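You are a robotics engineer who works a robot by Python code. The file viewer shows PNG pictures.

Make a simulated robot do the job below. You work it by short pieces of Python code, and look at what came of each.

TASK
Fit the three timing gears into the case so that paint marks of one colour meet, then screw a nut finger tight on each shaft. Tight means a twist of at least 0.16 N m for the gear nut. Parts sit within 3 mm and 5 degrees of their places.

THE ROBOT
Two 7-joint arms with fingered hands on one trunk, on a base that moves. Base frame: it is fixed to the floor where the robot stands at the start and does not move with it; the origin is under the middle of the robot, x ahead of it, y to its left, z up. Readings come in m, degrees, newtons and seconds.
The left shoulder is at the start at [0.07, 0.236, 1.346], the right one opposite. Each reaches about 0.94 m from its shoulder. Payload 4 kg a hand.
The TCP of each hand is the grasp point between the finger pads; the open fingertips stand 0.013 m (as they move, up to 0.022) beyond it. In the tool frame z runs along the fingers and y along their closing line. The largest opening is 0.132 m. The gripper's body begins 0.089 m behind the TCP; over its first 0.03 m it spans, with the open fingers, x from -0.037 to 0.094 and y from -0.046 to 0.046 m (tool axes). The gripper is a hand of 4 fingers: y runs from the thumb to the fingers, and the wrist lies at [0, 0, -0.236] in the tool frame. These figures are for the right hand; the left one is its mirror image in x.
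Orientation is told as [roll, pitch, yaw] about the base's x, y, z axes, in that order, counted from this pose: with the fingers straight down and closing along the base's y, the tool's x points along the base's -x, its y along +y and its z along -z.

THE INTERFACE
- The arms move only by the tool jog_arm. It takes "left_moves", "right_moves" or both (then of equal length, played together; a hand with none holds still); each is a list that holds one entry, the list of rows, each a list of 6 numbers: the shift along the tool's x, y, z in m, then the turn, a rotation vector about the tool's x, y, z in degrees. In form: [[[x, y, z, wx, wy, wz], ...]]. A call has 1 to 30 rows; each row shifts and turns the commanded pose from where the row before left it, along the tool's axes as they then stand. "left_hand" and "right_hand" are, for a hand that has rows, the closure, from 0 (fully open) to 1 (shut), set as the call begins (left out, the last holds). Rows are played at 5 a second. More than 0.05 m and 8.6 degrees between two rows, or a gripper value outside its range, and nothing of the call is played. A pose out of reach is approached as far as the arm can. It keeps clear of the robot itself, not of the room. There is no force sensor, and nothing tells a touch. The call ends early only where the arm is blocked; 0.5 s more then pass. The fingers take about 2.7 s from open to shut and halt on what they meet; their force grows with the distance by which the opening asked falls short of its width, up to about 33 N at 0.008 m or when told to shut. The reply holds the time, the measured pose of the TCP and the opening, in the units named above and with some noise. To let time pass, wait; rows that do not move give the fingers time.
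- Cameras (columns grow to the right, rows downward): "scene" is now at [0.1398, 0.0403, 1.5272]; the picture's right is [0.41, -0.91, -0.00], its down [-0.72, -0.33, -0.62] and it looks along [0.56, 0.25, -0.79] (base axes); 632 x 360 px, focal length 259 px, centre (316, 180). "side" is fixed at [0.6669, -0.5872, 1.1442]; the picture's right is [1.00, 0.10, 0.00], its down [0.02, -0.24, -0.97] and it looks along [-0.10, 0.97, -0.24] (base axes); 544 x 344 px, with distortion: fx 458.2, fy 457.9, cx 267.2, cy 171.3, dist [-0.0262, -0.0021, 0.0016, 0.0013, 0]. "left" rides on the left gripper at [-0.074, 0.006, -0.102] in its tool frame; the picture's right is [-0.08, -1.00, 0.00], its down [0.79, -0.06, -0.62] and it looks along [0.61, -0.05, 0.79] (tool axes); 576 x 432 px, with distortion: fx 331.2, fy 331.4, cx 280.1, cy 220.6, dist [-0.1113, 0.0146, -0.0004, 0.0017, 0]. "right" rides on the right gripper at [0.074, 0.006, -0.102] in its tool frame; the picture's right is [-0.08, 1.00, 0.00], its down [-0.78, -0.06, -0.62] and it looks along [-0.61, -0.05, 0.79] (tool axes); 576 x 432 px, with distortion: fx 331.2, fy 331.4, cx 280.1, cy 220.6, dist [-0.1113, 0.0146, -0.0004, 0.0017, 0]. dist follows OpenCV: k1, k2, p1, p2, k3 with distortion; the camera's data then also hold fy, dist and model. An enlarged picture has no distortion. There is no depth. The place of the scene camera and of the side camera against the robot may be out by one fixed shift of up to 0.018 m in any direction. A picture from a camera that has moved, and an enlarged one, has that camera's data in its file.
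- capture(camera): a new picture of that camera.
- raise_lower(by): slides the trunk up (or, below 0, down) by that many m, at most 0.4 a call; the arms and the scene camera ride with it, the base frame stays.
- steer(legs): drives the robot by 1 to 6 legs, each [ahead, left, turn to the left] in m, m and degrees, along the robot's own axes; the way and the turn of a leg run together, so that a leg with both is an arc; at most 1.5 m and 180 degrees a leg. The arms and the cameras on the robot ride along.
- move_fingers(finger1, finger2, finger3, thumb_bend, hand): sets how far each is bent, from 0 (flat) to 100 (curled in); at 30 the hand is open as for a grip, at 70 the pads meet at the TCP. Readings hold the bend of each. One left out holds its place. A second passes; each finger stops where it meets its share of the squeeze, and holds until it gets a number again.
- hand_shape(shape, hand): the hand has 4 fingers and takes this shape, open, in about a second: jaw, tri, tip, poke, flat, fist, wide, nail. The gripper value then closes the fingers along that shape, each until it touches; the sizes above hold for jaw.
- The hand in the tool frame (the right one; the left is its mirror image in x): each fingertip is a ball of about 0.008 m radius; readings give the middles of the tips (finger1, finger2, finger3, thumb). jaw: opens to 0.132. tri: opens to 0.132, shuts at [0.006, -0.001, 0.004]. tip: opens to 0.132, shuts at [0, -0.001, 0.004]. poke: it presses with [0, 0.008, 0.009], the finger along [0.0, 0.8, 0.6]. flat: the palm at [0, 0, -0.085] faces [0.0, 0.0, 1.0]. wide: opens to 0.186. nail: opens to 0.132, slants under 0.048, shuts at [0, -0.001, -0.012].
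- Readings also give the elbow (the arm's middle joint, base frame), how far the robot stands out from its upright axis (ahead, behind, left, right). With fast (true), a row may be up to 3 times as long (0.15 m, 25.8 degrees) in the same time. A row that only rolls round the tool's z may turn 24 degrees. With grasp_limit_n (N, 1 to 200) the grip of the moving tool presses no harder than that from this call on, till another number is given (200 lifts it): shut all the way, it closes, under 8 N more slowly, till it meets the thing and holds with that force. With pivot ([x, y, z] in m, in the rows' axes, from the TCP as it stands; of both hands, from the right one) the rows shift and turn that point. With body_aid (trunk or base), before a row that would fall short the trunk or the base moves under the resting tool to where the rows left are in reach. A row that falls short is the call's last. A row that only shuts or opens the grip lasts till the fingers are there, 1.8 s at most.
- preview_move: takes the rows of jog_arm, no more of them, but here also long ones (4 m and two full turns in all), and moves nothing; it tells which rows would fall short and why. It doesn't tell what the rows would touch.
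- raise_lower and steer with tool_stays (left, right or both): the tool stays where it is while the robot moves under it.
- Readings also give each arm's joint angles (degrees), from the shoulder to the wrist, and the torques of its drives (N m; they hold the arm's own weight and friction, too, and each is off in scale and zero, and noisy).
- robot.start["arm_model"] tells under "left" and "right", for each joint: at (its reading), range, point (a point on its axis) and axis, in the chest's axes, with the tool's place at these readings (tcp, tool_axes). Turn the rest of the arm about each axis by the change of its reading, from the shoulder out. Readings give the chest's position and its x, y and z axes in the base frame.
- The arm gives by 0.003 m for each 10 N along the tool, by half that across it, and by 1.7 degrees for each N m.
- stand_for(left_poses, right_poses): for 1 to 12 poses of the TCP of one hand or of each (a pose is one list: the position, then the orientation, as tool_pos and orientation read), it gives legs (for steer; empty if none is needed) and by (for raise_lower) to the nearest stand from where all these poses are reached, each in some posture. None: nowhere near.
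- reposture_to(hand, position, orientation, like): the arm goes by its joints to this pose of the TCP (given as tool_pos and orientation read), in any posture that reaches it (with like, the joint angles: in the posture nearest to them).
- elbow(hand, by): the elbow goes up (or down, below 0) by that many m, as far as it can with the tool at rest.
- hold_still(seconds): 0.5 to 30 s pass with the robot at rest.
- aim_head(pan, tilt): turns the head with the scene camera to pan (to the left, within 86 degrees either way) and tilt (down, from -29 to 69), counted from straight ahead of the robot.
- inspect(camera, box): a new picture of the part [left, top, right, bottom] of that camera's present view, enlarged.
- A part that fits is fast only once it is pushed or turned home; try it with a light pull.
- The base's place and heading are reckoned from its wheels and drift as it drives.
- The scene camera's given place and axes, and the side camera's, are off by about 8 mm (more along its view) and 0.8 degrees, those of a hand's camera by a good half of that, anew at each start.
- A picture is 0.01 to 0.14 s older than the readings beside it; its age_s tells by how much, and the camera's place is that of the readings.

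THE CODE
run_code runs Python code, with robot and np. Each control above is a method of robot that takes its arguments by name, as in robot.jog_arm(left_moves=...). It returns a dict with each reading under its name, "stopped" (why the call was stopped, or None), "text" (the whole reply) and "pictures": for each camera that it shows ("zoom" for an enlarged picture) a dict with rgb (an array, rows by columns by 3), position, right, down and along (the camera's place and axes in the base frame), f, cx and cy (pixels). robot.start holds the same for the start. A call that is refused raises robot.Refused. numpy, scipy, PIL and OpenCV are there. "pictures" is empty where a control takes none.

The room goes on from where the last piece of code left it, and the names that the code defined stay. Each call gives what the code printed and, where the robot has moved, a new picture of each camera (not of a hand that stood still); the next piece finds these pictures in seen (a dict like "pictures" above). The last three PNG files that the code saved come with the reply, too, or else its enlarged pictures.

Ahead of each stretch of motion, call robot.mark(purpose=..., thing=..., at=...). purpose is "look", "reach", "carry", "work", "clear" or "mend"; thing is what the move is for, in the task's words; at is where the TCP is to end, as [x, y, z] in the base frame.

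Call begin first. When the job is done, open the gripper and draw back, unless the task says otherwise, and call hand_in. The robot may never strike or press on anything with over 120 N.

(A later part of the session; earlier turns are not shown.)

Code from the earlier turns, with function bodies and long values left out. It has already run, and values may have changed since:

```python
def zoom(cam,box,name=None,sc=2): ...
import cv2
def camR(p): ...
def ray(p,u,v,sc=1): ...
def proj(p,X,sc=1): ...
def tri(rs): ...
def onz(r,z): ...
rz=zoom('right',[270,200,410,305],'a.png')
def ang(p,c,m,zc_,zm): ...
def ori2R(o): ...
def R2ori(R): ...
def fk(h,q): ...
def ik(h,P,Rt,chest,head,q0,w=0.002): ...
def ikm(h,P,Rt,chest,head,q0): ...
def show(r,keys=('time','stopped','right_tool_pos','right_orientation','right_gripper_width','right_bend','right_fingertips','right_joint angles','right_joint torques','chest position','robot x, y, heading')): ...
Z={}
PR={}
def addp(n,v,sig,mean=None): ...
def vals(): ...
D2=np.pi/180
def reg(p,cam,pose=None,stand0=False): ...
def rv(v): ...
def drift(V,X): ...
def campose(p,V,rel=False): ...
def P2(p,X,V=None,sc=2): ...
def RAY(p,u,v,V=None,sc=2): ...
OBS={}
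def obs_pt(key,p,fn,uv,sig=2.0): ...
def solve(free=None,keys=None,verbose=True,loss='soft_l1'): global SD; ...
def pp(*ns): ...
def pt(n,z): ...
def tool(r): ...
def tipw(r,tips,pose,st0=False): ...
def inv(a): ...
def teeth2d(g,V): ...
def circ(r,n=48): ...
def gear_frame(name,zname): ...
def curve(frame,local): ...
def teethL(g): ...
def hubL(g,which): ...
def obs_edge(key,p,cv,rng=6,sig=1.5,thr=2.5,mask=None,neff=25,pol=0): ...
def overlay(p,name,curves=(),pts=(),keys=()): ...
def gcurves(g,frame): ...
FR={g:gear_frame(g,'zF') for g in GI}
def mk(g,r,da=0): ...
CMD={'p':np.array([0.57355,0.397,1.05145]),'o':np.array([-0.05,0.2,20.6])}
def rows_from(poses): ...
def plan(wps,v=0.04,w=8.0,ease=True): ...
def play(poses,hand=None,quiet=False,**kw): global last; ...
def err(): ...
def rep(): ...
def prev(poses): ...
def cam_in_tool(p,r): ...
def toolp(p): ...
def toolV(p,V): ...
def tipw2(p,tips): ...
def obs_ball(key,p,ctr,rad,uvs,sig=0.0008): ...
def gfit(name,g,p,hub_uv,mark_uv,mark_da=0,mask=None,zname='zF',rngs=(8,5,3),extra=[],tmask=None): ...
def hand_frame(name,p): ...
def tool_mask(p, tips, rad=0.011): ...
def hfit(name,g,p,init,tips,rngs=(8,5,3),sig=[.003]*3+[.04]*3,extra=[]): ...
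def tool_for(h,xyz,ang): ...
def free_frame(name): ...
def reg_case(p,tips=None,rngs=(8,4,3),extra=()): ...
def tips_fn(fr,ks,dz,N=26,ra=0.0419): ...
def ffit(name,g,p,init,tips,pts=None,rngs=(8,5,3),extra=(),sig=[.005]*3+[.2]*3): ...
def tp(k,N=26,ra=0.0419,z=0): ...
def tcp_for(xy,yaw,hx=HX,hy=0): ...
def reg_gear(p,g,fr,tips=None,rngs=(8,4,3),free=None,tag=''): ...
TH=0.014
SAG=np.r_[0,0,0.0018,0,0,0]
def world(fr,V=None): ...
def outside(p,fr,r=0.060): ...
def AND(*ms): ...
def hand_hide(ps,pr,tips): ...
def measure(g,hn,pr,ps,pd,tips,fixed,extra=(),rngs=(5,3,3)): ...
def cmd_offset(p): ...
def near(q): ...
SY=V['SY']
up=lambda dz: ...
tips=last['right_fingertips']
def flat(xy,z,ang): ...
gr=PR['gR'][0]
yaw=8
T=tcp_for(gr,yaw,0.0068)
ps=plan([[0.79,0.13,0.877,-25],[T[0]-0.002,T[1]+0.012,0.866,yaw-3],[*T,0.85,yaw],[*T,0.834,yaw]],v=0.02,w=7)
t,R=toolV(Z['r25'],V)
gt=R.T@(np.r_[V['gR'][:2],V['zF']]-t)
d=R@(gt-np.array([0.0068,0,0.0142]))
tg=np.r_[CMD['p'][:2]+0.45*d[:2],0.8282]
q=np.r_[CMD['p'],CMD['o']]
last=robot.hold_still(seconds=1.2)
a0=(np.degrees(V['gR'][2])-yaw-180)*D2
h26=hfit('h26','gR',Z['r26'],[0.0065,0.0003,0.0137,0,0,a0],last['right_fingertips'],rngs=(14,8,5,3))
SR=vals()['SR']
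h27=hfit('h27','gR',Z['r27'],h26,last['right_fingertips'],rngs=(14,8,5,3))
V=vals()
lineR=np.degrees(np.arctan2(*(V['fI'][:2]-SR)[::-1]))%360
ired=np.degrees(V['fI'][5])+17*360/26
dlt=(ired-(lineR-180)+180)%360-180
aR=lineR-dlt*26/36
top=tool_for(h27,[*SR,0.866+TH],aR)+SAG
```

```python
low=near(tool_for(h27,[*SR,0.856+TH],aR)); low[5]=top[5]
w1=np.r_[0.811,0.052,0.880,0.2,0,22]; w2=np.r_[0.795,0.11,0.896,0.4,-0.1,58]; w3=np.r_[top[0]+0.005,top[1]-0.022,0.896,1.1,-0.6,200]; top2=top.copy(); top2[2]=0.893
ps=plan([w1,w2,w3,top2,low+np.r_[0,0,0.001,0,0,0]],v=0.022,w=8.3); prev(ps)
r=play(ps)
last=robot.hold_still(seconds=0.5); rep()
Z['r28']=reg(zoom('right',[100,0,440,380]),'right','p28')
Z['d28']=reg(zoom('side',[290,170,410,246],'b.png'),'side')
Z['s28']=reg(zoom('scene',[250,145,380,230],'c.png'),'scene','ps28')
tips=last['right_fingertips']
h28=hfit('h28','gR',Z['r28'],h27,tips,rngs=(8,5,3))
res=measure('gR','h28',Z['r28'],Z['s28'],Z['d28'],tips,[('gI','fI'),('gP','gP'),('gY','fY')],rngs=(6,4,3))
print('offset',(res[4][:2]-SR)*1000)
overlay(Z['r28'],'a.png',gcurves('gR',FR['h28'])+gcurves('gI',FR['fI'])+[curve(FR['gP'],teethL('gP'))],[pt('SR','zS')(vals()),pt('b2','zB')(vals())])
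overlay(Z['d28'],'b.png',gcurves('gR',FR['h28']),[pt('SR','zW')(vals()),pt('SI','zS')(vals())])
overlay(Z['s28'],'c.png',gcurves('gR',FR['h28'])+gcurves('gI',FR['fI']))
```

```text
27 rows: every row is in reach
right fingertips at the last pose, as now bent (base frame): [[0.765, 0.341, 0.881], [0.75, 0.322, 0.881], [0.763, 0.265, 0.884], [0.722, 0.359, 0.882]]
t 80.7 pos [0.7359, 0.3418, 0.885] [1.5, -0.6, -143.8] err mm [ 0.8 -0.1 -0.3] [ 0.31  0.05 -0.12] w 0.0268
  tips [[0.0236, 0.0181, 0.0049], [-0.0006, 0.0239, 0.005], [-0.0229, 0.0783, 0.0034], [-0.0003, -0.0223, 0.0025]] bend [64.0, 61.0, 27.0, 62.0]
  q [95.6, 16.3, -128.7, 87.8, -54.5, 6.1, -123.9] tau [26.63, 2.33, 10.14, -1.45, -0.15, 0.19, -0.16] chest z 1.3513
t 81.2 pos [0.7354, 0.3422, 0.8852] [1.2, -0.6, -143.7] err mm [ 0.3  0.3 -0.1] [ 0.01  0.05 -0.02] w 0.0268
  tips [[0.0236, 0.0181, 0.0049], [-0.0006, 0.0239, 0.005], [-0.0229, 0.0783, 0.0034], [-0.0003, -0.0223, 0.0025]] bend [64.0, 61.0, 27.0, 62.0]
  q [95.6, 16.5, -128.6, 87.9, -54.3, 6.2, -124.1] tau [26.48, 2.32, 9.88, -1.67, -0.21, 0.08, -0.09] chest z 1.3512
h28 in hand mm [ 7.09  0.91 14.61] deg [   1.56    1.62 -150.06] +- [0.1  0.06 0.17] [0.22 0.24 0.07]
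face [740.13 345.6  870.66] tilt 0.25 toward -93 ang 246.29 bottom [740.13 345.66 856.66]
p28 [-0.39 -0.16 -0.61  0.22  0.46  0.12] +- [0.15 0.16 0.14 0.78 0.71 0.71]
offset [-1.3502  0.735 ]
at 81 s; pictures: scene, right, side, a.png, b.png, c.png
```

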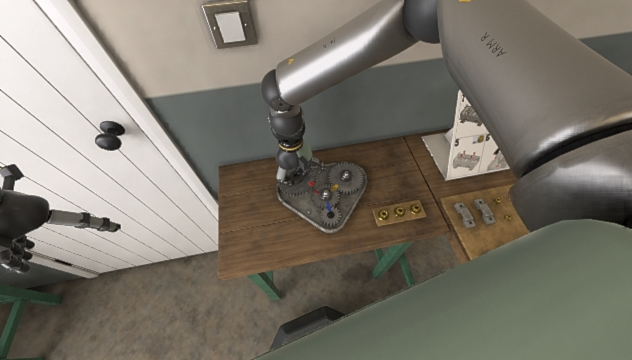

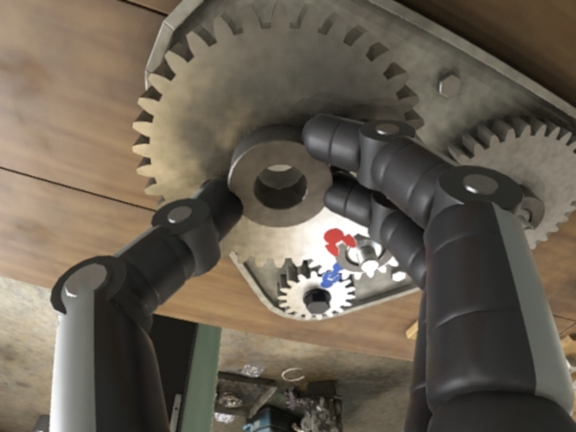

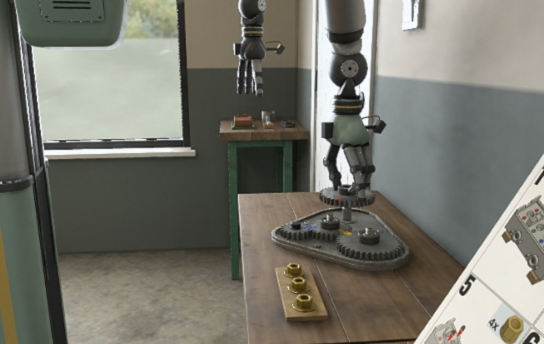

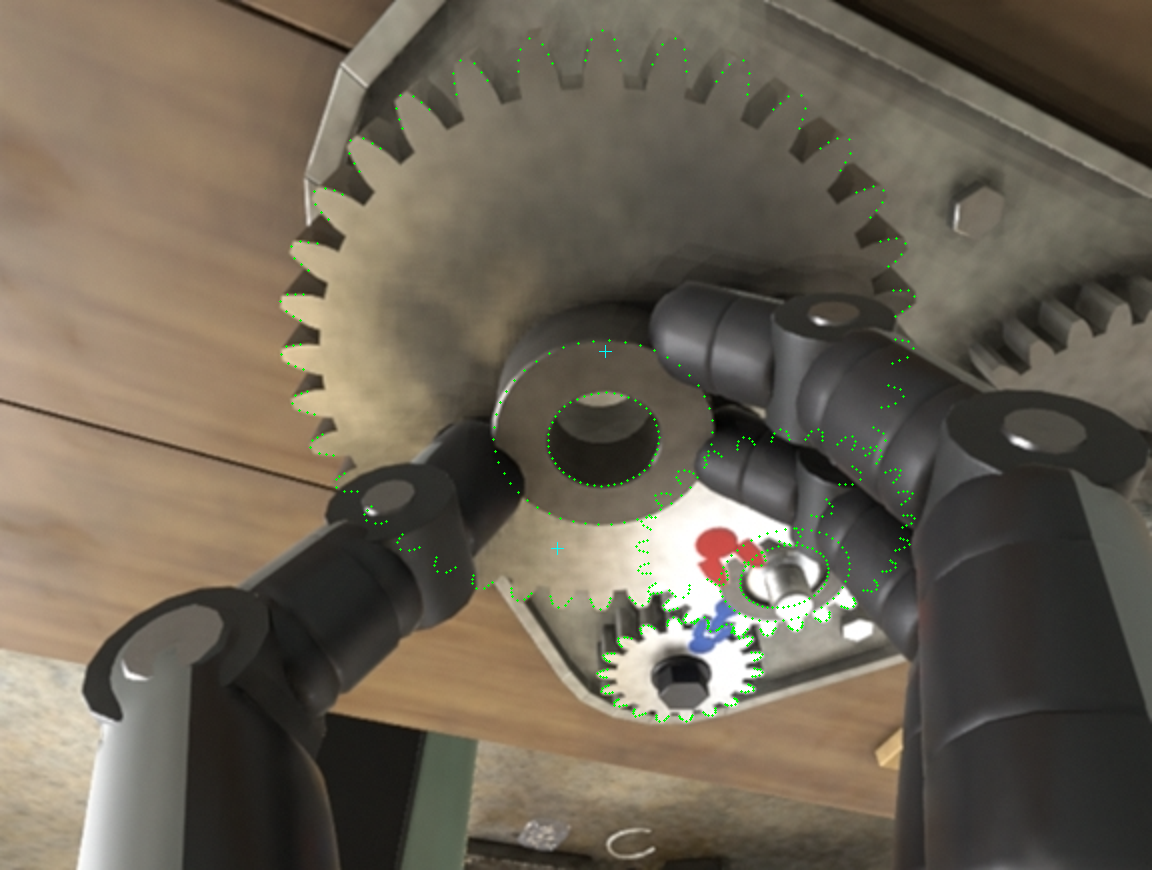

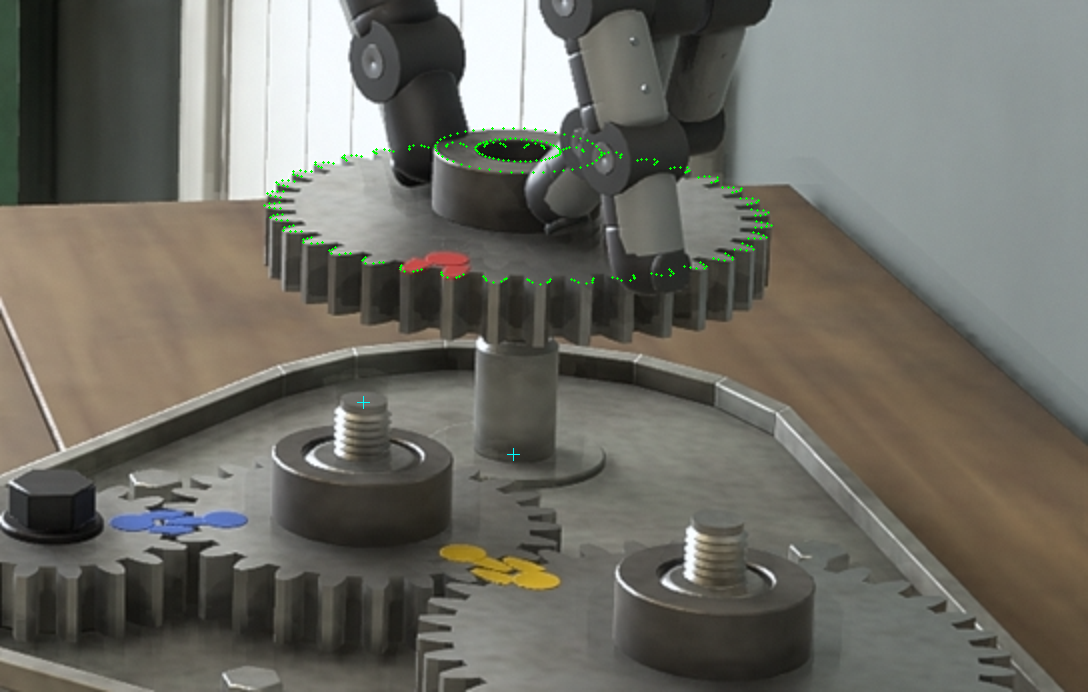

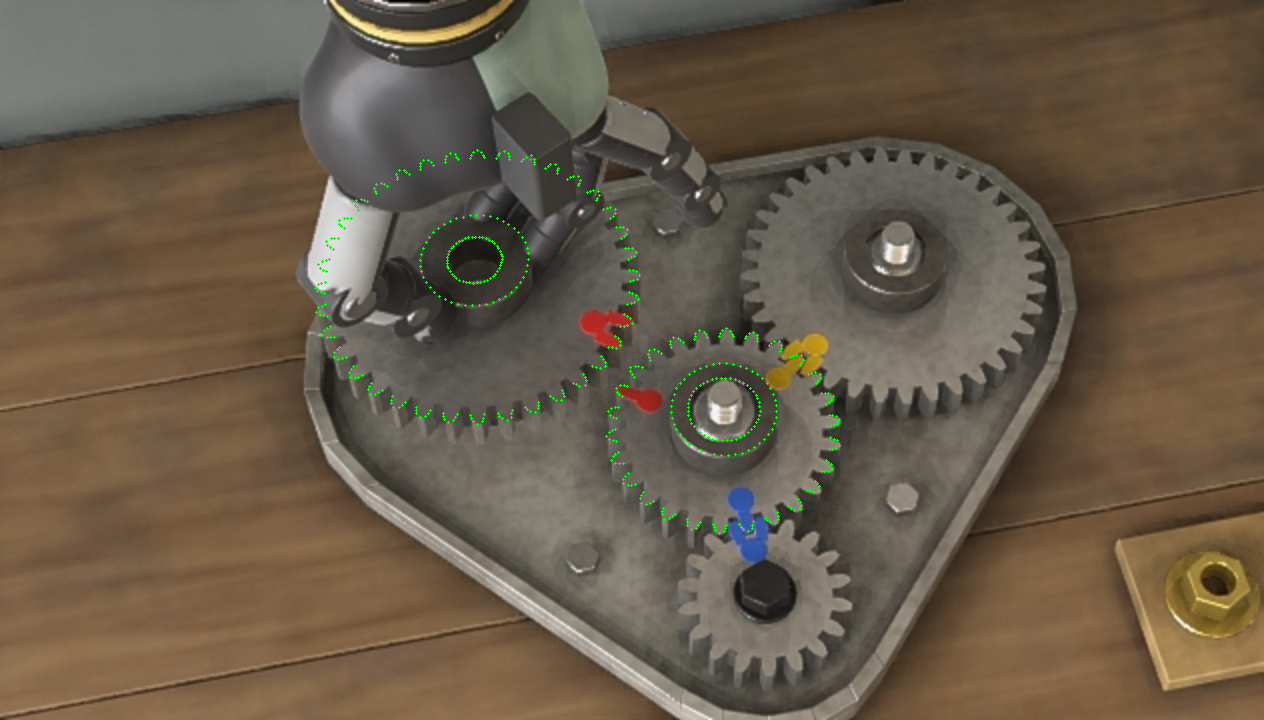

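```python
offR=cmd_offset(Z['r28']); print(offR); V=vals(); h=V['h28']; offR[:2]*=0.8
aR=245.7
a1=near(tool_for(h,[*SR,0.849+TH],aR)+offR); a2=near(tool_for(h,[*SR,0.830+TH],aR)+offR)
r=play(plan([a1,a2],v=0.0035,w=2))
def look(i,g,hprev,S,fixed,dbox,sbox):
    Z[f'r{i}']=reg(zoom('right',[100,0,440,380]),'right',f'p{i}')
    Z[f'd{i}']=reg(zoom('side',dbox,'b.png'),'side')
    Z[f's{i}']=reg(zoom('scene',sbox,'c.png'),'scene',f'ps{i}')
    tips=last['right_fingertips']
    hh=hfit(f'h{i}',g,Z[f'r{i}'],hprev,tips,rngs=(8,5,3))
    res=measure(g,f'h{i}',Z[f'r{i}'],Z[f's{i}'],Z[f'd{i}'],tips,fixed,rngs=(7,4,3))
    print('offset',(res[4][:2]-S)*1000)
    overlay(Z[f'r{i}'],'a.png',gcurves(g,FR[f'h{i}'])+gcurves('gI',FR['fI']),[np.r_[S,0.8522]])
    return hh,res
FX=[('gI','fI'),('gP','gP'),('gY','fY')]
h29,res=look(29,'gR',h,SR,FX,[295,180,395,244],[255,155,365,220])
```

```text
[ 0.0012 -0.0006 -0.0001  0.0446  0.0762 -0.0096]
t 83.1 pos [0.7368, 0.3417, 0.8603] [1.4, -0.7, -144.3] err mm [0.6 0.2 1.6] [ 0.02  0.1  -0.02] w 0.0266
  tips [[0.0236, 0.0181, 0.0049], [-0.0006, 0.0239, 0.005], [-0.0229, 0.0783, 0.0034], [-0.0003, -0.0223, 0.0025]] bend [64.0, 61.0, 27.0, 62.0]
  q [92.6, 15.1, -129.5, 84.5, -53.1, 5.4, -124.6] tau [26.95, 0.88, 10.64, -1.23, 0.48, 0.03, -0.12] chest z 1.3512
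h29 in hand mm [ 6.98  1.08 14.54] deg [   0.39    0.51 -149.73] +- [0.09 0.06 0.15] [0.23 0.25 0.07]
face [741.53 344.99 845.43] tilt 1.14 toward 101 ang 245.91 bottom [741.58 344.71 831.43]
p29 [ 0.38  0.02  0.15 -0.79  0.97  1.46] +- [0.14 0.16 0.14 0.81 0.76 0.73]
offset [ 0.0961 -0.2156]
at 83 s; pictures: scene, right, side, b.png, c.png, a.png
```

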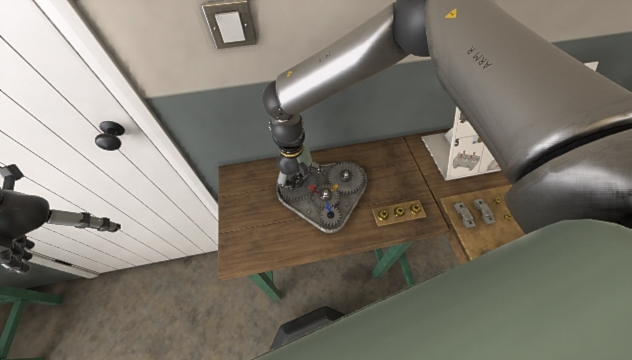

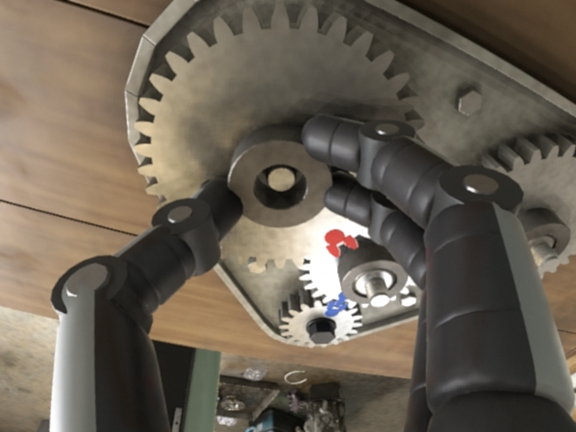

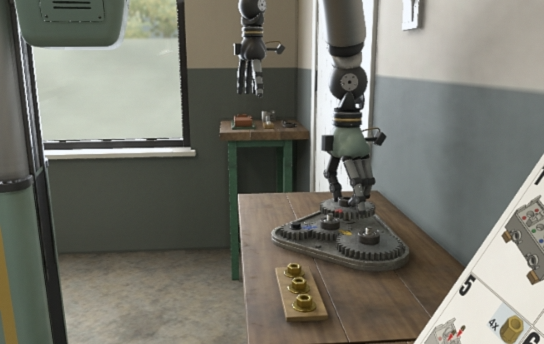

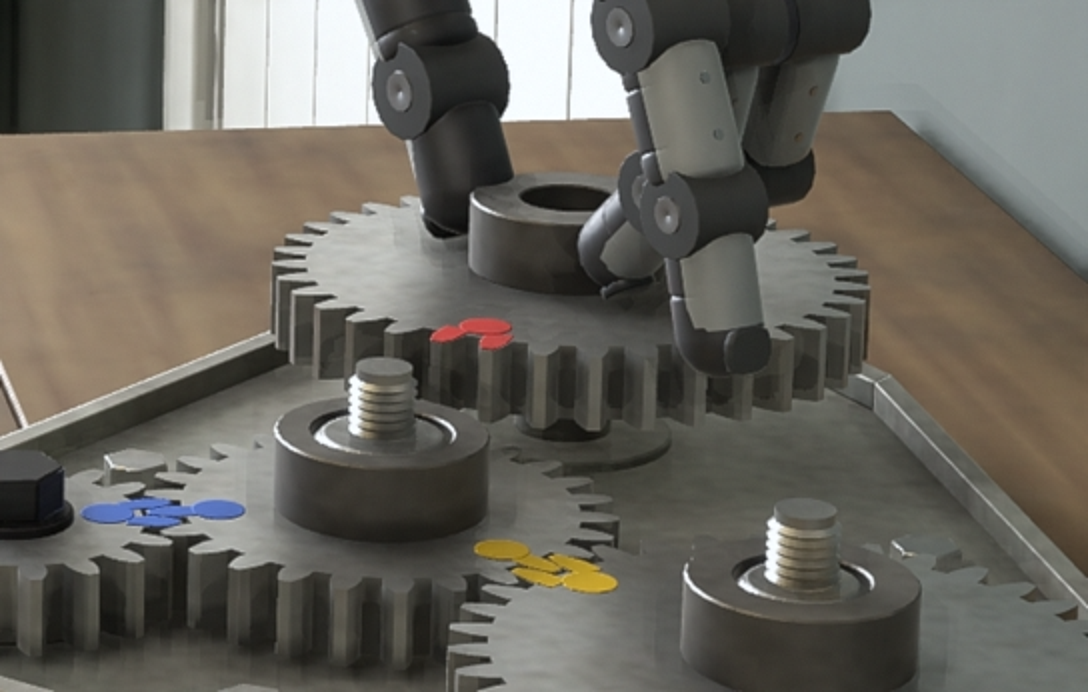

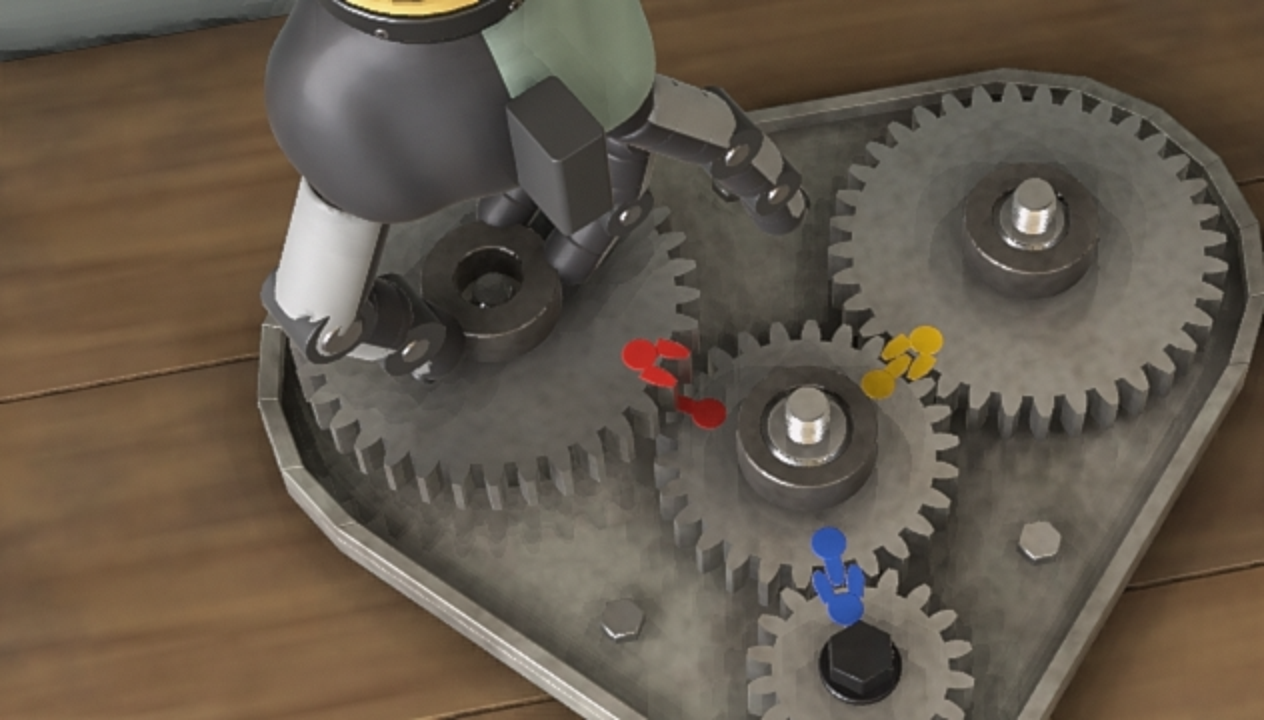

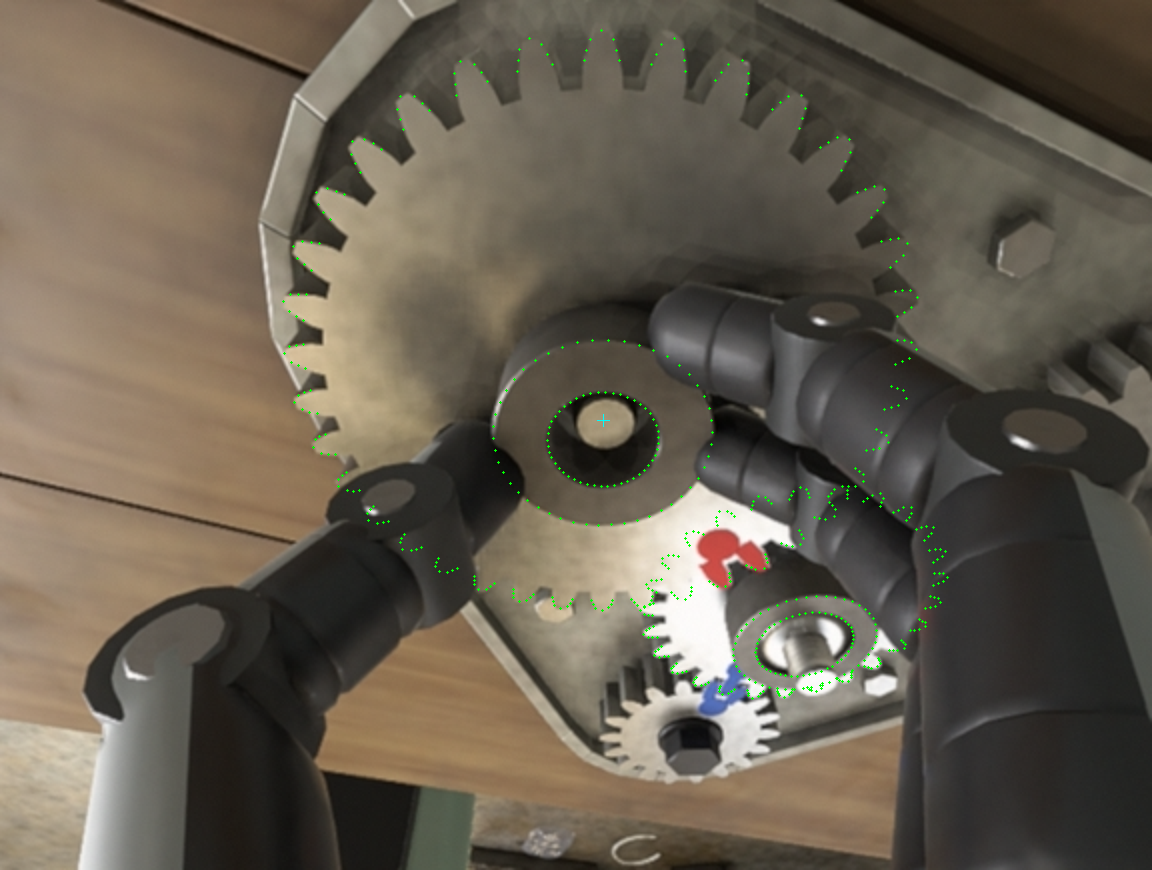

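```python
a1=np.r_[CMD['p'],CMD['o']]+np.r_[0.0001,-0.0006,-0.001,0,0,-0.2]; a2=a1+np.r_[0,0,-0.009,0,0,0]
r=play([a1]+[a1+(a2-a1)*u for u in(0.2,0.4,0.6,0.8,1)])
h30,res=look(30,'gR',h29,SR,FX,[295,180,395,244],[255,155,365,220])
```

```text
t 85.1 pos [0.7357, 0.3417, 0.8492] [1.4, -0.6, -144.3] err mm [-0.6  0.8  0.5] [0.02 0.2  0.18] w 0.0265
  tips [[0.0236, 0.0181, 0.0049], [-0.0006, 0.0239, 0.005], [-0.0229, 0.0783, 0.0034], [-0.0003, -0.0223, 0.0025]] bend [64.0, 61.0, 27.0, 62.0]
  q [91.4, 14.9, -129.9, 83.5, -52.2, 4.9, -125.1] tau [26.38, 2.34, 8.65, -0.86, -0.61, 0.19, -0.2] chest z 1.3512
h30 in hand mm [ 7.23  0.87 14.81] deg [   1.87    0.81 -149.59] +- [0.08 0.06 0.15] [0.22 0.26 0.07]
face [741.5  344.63 834.79] tilt 0.75 toward 172 ang 246.03 bottom [741.68 344.6  820.79]
p30 [ 0.17 -0.   -0.14 -0.28 -0.39  0.62] +- [0.14 0.16 0.15 0.84 0.83 0.77]
offset [ 0.1926 -0.324 ]
at 85 s; pictures: scene, right, side, b.png, c.png, a.png
```

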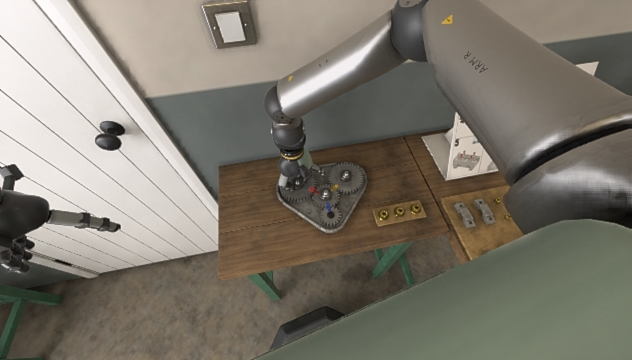

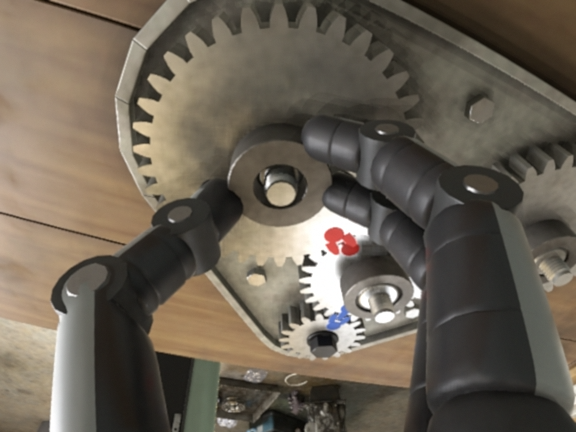

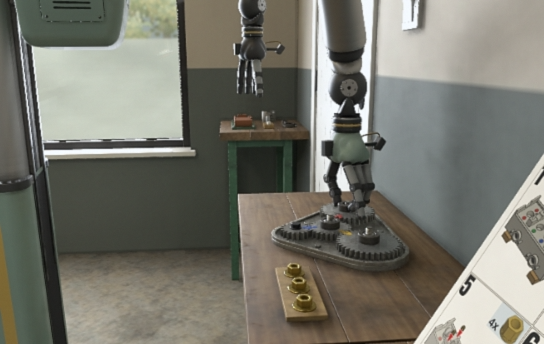

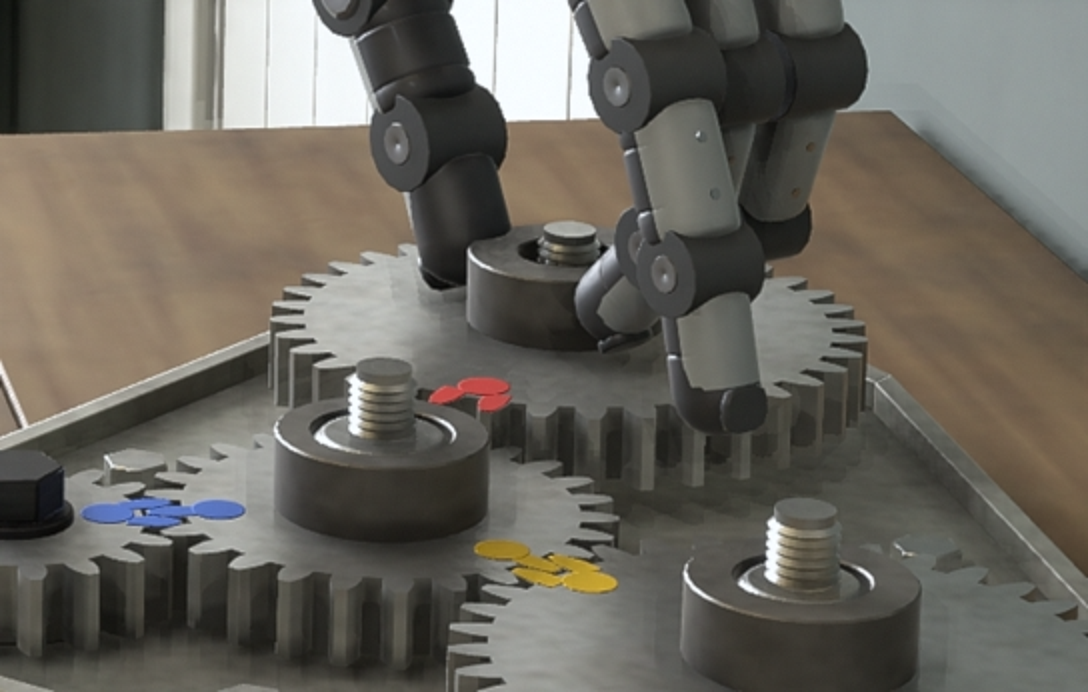

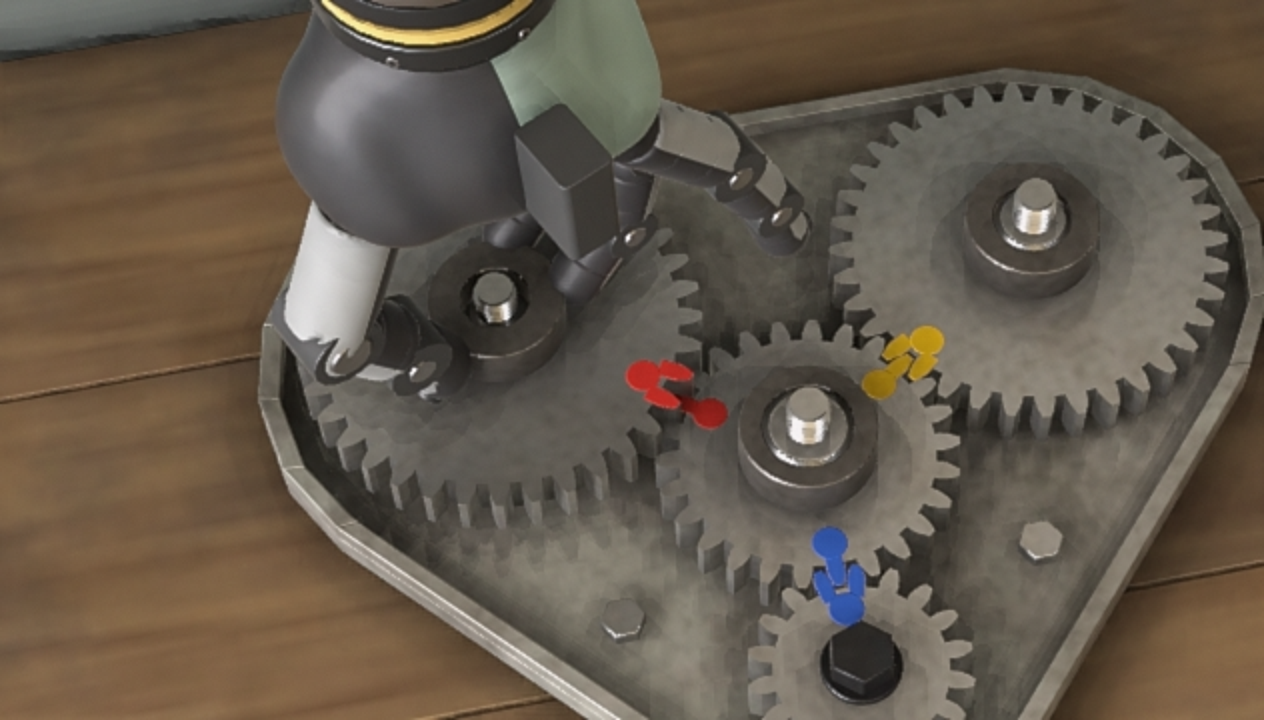

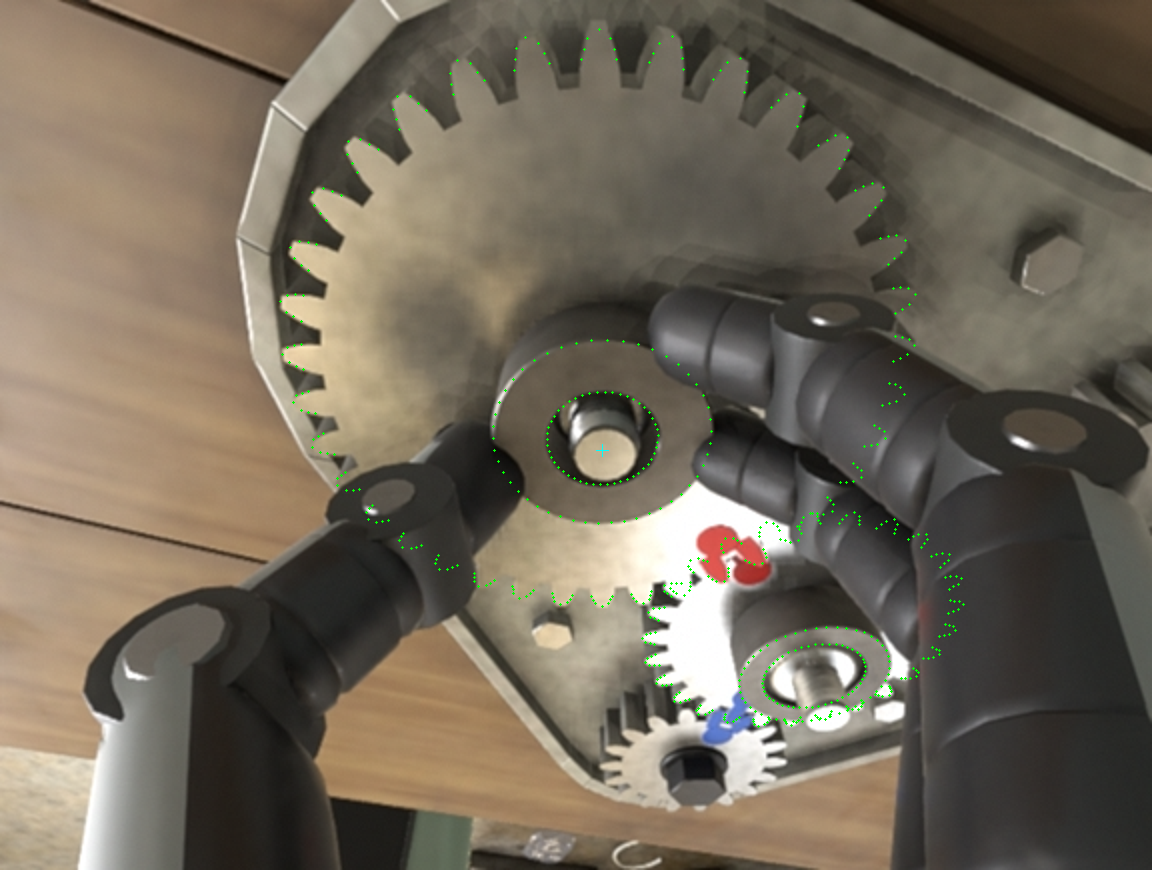

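```python
a2=np.r_[CMD['p'],CMD['o']]; a3=a2+np.r_[0.0005,0,-0.009,0,0,0]
r=play([a2+(a3-a2)*u for u in(0.3,0.6,0.85,1)])
robot.mark(purpose='clear',thing='timing gear with red mark',at=[float(a3[0]),float(a3[1]),0.88])
r=play([up(0),up(0.001),up(0.002),up(0.004),up(0.009),up(0.02),up(0.034),up(0.042)],hand=0.57)
Z['d31']=reg(zoom('side',[295,190,395,254],'b.png'),'side')
Z['s31']=reg(zoom('scene',[265,155,385,228],'c.png'),'scene','ps31')
addp('fR',[*SR,0.8272,0,0,246*D2],[3e-4,3e-4,2e-3,.01,.01,.02]); FR['fR']=free_frame('fR')
overlay(Z['d31'],'b.png',gcurves('gR',FR['fR']))
Z['s31n']=reg(zoom('scene',[347,183,452,243],'a.png'),'scene','ps31')
```

```text
t 86.3 pos [0.7359, 0.3417, 0.8411] [1.4, -0.7, -144.3] err mm [-0.9  0.8  1.4] [0.02 0.1  0.18] w 0.0266
  tips [[0.0236, 0.0173, 0.0048], [0.0001, 0.0237, 0.0049], [-0.0229, 0.0783, 0.0034], [-0.0005, -0.022, 0.0046]] bend [65.0, 61.0, 27.0, 62.0]
  q [87.7, 16.5, -124.9, 81.6, -55.8, 2.2, -128.5] tau [24.33, 2.65, 8.28, -0.83, -0.74, 0.19, -0.22] chest z 1.3512
t 89.4 pos [0.7368, 0.3393, 0.8831] [1.4, -0.7, -144.3] err mm [ 0.  -1.6  1.4] [0.02 0.1  0.18] w 0.0568
  tips [[0.0232, 0.0359, 0.0057], [-0.0003, 0.037, 0.0057], [-0.0231, 0.1019, -0.0119], [0.0008, -0.0379, 0.0029]] bend [53.0, 53.0, 1.0, 53.0]
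  q [92.2, 18.5, -123.0, 86.0, -59.2, 3.7, -126.9] tau [21.47, 1.16, 7.69, -0.95, -0.19, 0.24, -0.17] chest z 1.3503
at 89 s; pictures: scene, right, side, c.png, b.png, a.png
```

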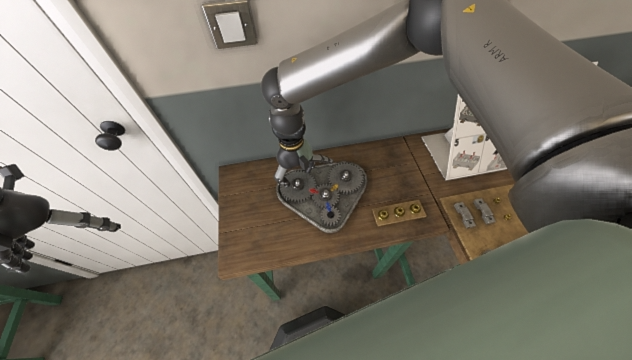

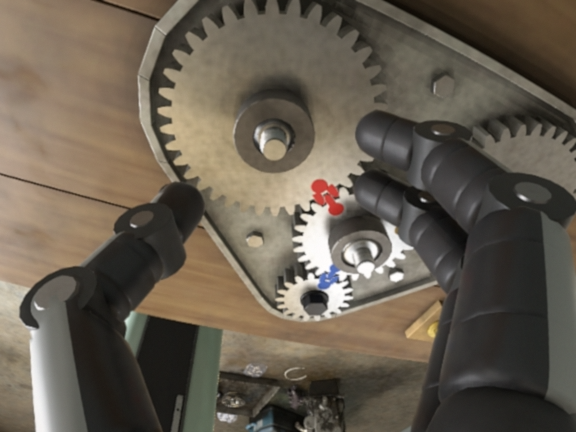

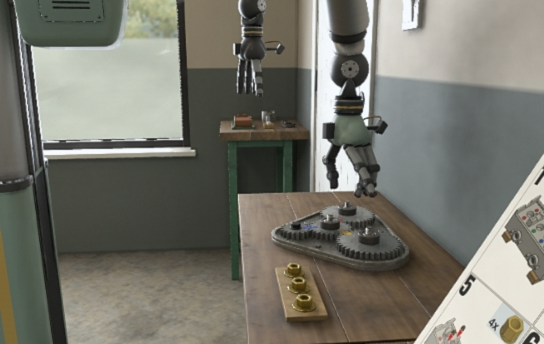

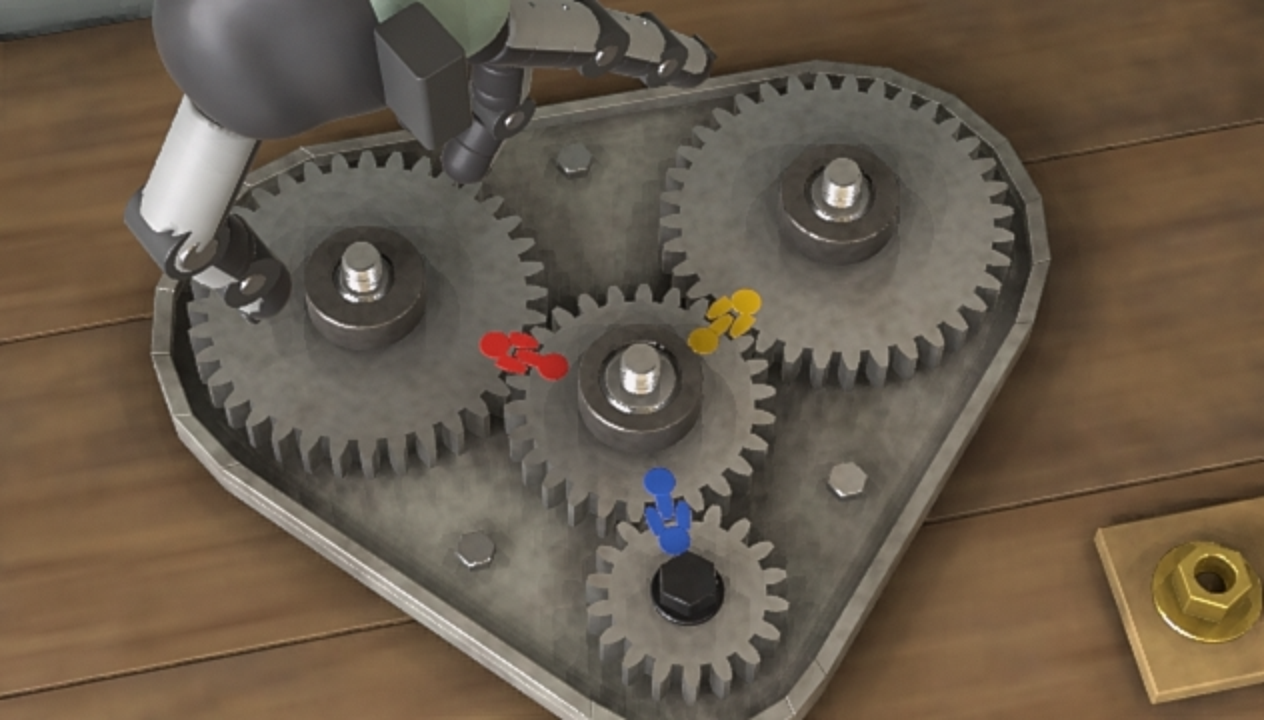

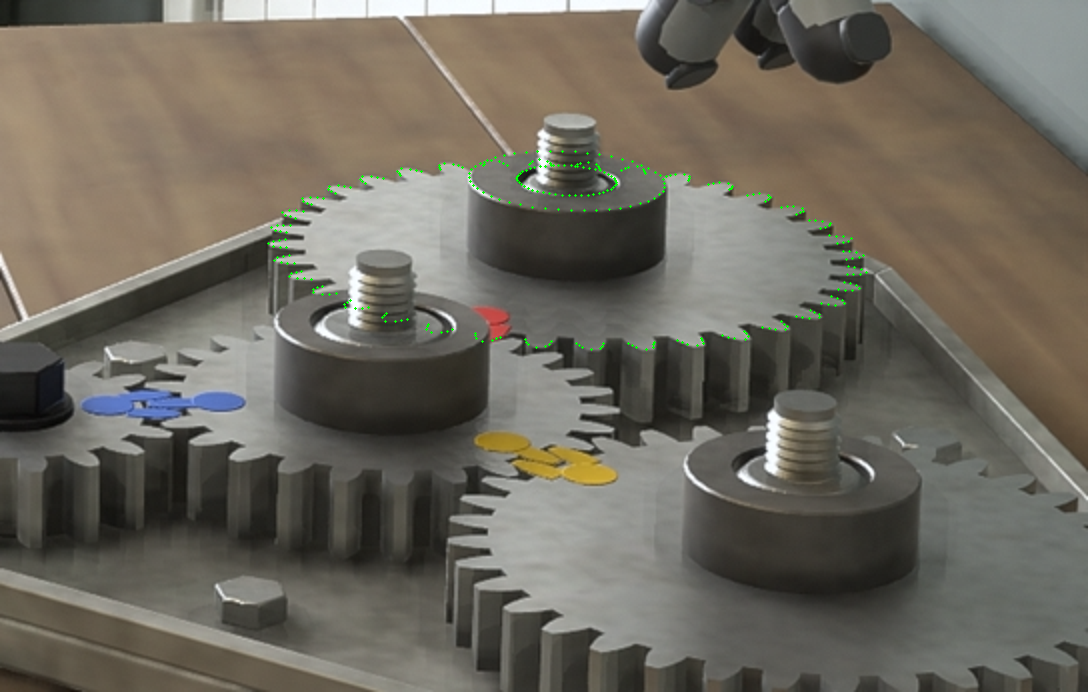

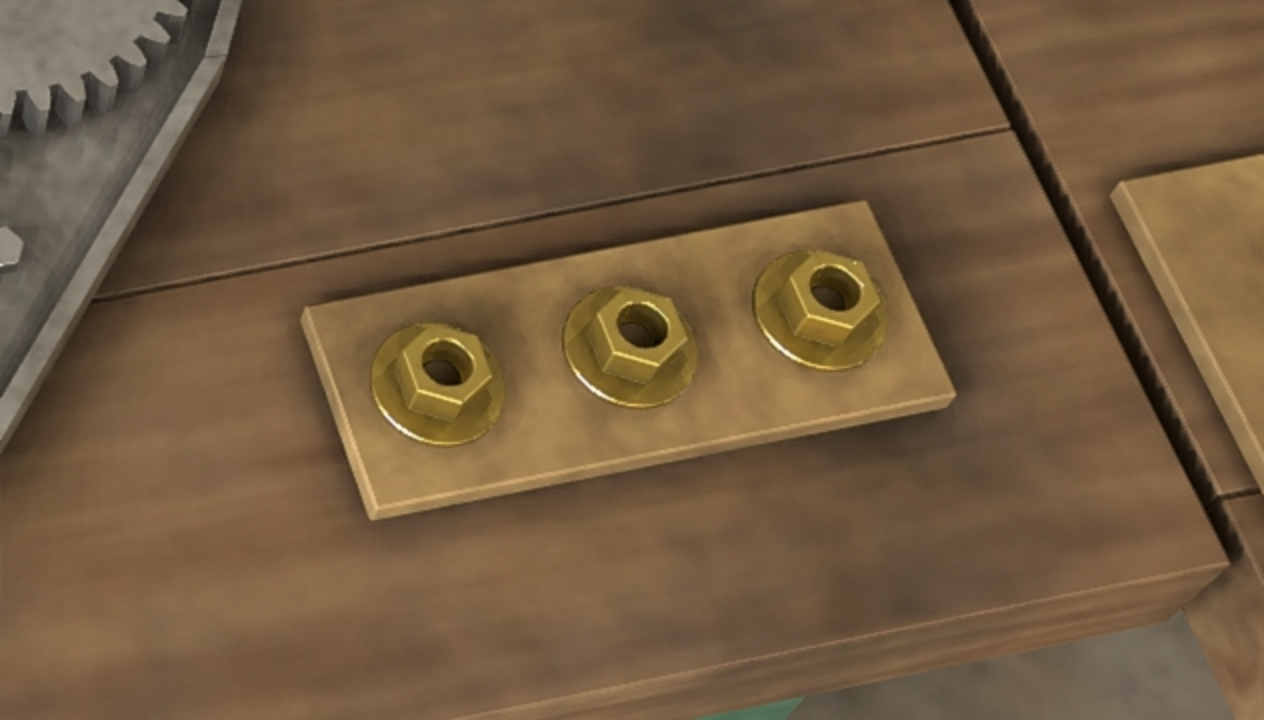

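```python
Z['dn']=reg(zoom('side',[255,258,346,318],'b.png'),'side')
addp('nut',[0.011,0.0062,0.017,0.0135],[.002,.001,.002,.003])  # half AF, bore r, flange r, hex height above flange top
def hexL(V):
    a=V['nut'][0]; A=np.repeat(np.arange(6)*np.pi/3,5); u=np.tile(np.linspace(-0.4,0.4,5),6)*a
    N=np.c_[np.cos(A),np.sin(A),0*A]; T=np.c_[-np.sin(A),np.cos(A),0*A]; return N*a+T*u[:,None],N
def nboreL(V): return circ(V['nut'][1],24)
def flangeL(V): X,N=circ(V['nut'][2],48); return X-np.array([0,0,V['nut'][3]]),N
def nut_frame(n):
    def f(V): return rv([0,0,V['a'+n][0]]),np.r_[V[n],V['zN']]
    return f
def ncurves(fr): return [curve(fr,hexL),curve(fr,nboreL),curve(fr,flangeL)]
V=vals()
for n,c in dict(n1=(412,402),n2=(612,359),n3=(811,318)).items(): pass
cs={'n1':(821,276),'n2':(521,334),'n3':(229,392)}
for n in cs:
    X=onz(RAY(rz,*cs[n]),V['zN'][0]); d=X[:2]-V[n]; a=(np.degrees(np.arctan2(d[1],d[0]))+30)%60; print(n,V[n],np.linalg.norm(d),a)
    addp('a'+n,a*D2,0.2); FR[n]=nut_frame(n)
for (n,z),uv in {('n1','zN'):(447,362),('n2','zN'):(643,325),('n3','zN'):(835,287)}.items(): obs_pt(f's31n.{n}',Z['s31n'],pt(n,z),uv,1.5)
for gg,fn in FX: obs_edge(f'e.s31.{fn}',Z['s31'],curve(FR[fn],teethL(gg)),rng=4,sig=1.0)
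obs_edge('e.s31.fR',Z['s31'],curve(FR['fR'],teethL('gR')),rng=4,sig=1.0,mask=lambda uv:uv[:,1]>300)
solve()
def nut_edges(key,p,fr,rng,mask=None,sig=1.5):
    V=vals(); hull=cv2.convexHull(P2(p,np.vstack([(hexL(V)[0]*1.15+[0,0,z]) for z in(0,-V['nut'][3])])@fr(V)[0].T+fr(V)[1]).astype(np.float32))
    mo=lambda q:np.array([cv2.pointPolygonTest(hull,(float(u),float(v)),False)<0 for u,v in q])
    ks=[key+w for w in('.hex','.bore','.fl')]
    obs_edge(ks[0],p,curve(fr,hexL),rng=rng,sig=sig,neff=12,mask=mask); obs_edge(ks[1],p,curve(fr,nboreL),rng=rng,sig=sig,neff=10,mask=mask); obs_edge(ks[2],p,curve(fr,flangeL),rng=rng,sig=sig*1.3,neff=10,mask=AND(mo,mask))
    return [k for k in ks if k in OBS]
for rng in (8,5,3):
    for n in cs:
        for k,p in (('rz',rz),('s31n',Z['s31n']),('dn',Z['dn'])): nut_edges(f'e.{k}.{n}',p,FR[n],rng)
    solve()
pp('nut','zN','n1','n2','n3','fR'); print([np.degrees(PR['a'+n][0]) for n in cs])
C=sum([ncurves(FR[n]) for n in cs],[])
overlay(rz,'a.png',C); overlay(Z['dn'],'b.png',C); overlay(Z['s31n'],'c.png',C)
```

```text
n1 [0.6421 0.0918] 0.011450009615971389 44.967104762946974
n2 [0.6509 0.0426] 0.011545781624929915 41.301926820122276
n3 [ 0.6597 -0.0066] 0.011222721308423831 39.826709307441945
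iters 2 rms>1.3: {'r1a.SI.zS': 1.4}
iters 5 rms>1.3: {'r1a.SI.zS': 1.4}
iters 4 rms>1.3: {'r1a.SI.zS': 1.4}
iters 3 rms>1.3: {'r1a.SI.zS': 1.4}
nut [ 9.58  6.06 16.02 13.06] +- [0.03 0.03 0.06 0.09]
zN [822.72] +- [0.18]
n1 [642.08  91.85] +- [0.21 0.2 ]
n2 [650.93  42.63] +- [0.24 0.21]
n3 [659.8   -6.57] +- [0.27 0.22]
fR [ 741.47  344.84  827.57   -0.75   -4.33 4297.91] +- [0.28 0.2  0.59 6.41 7.57 3.91]
[array([40.0904]), array([40.1874]), array([40.3129])]
at 89 s; pictures: a.png, b.png, c.png
```

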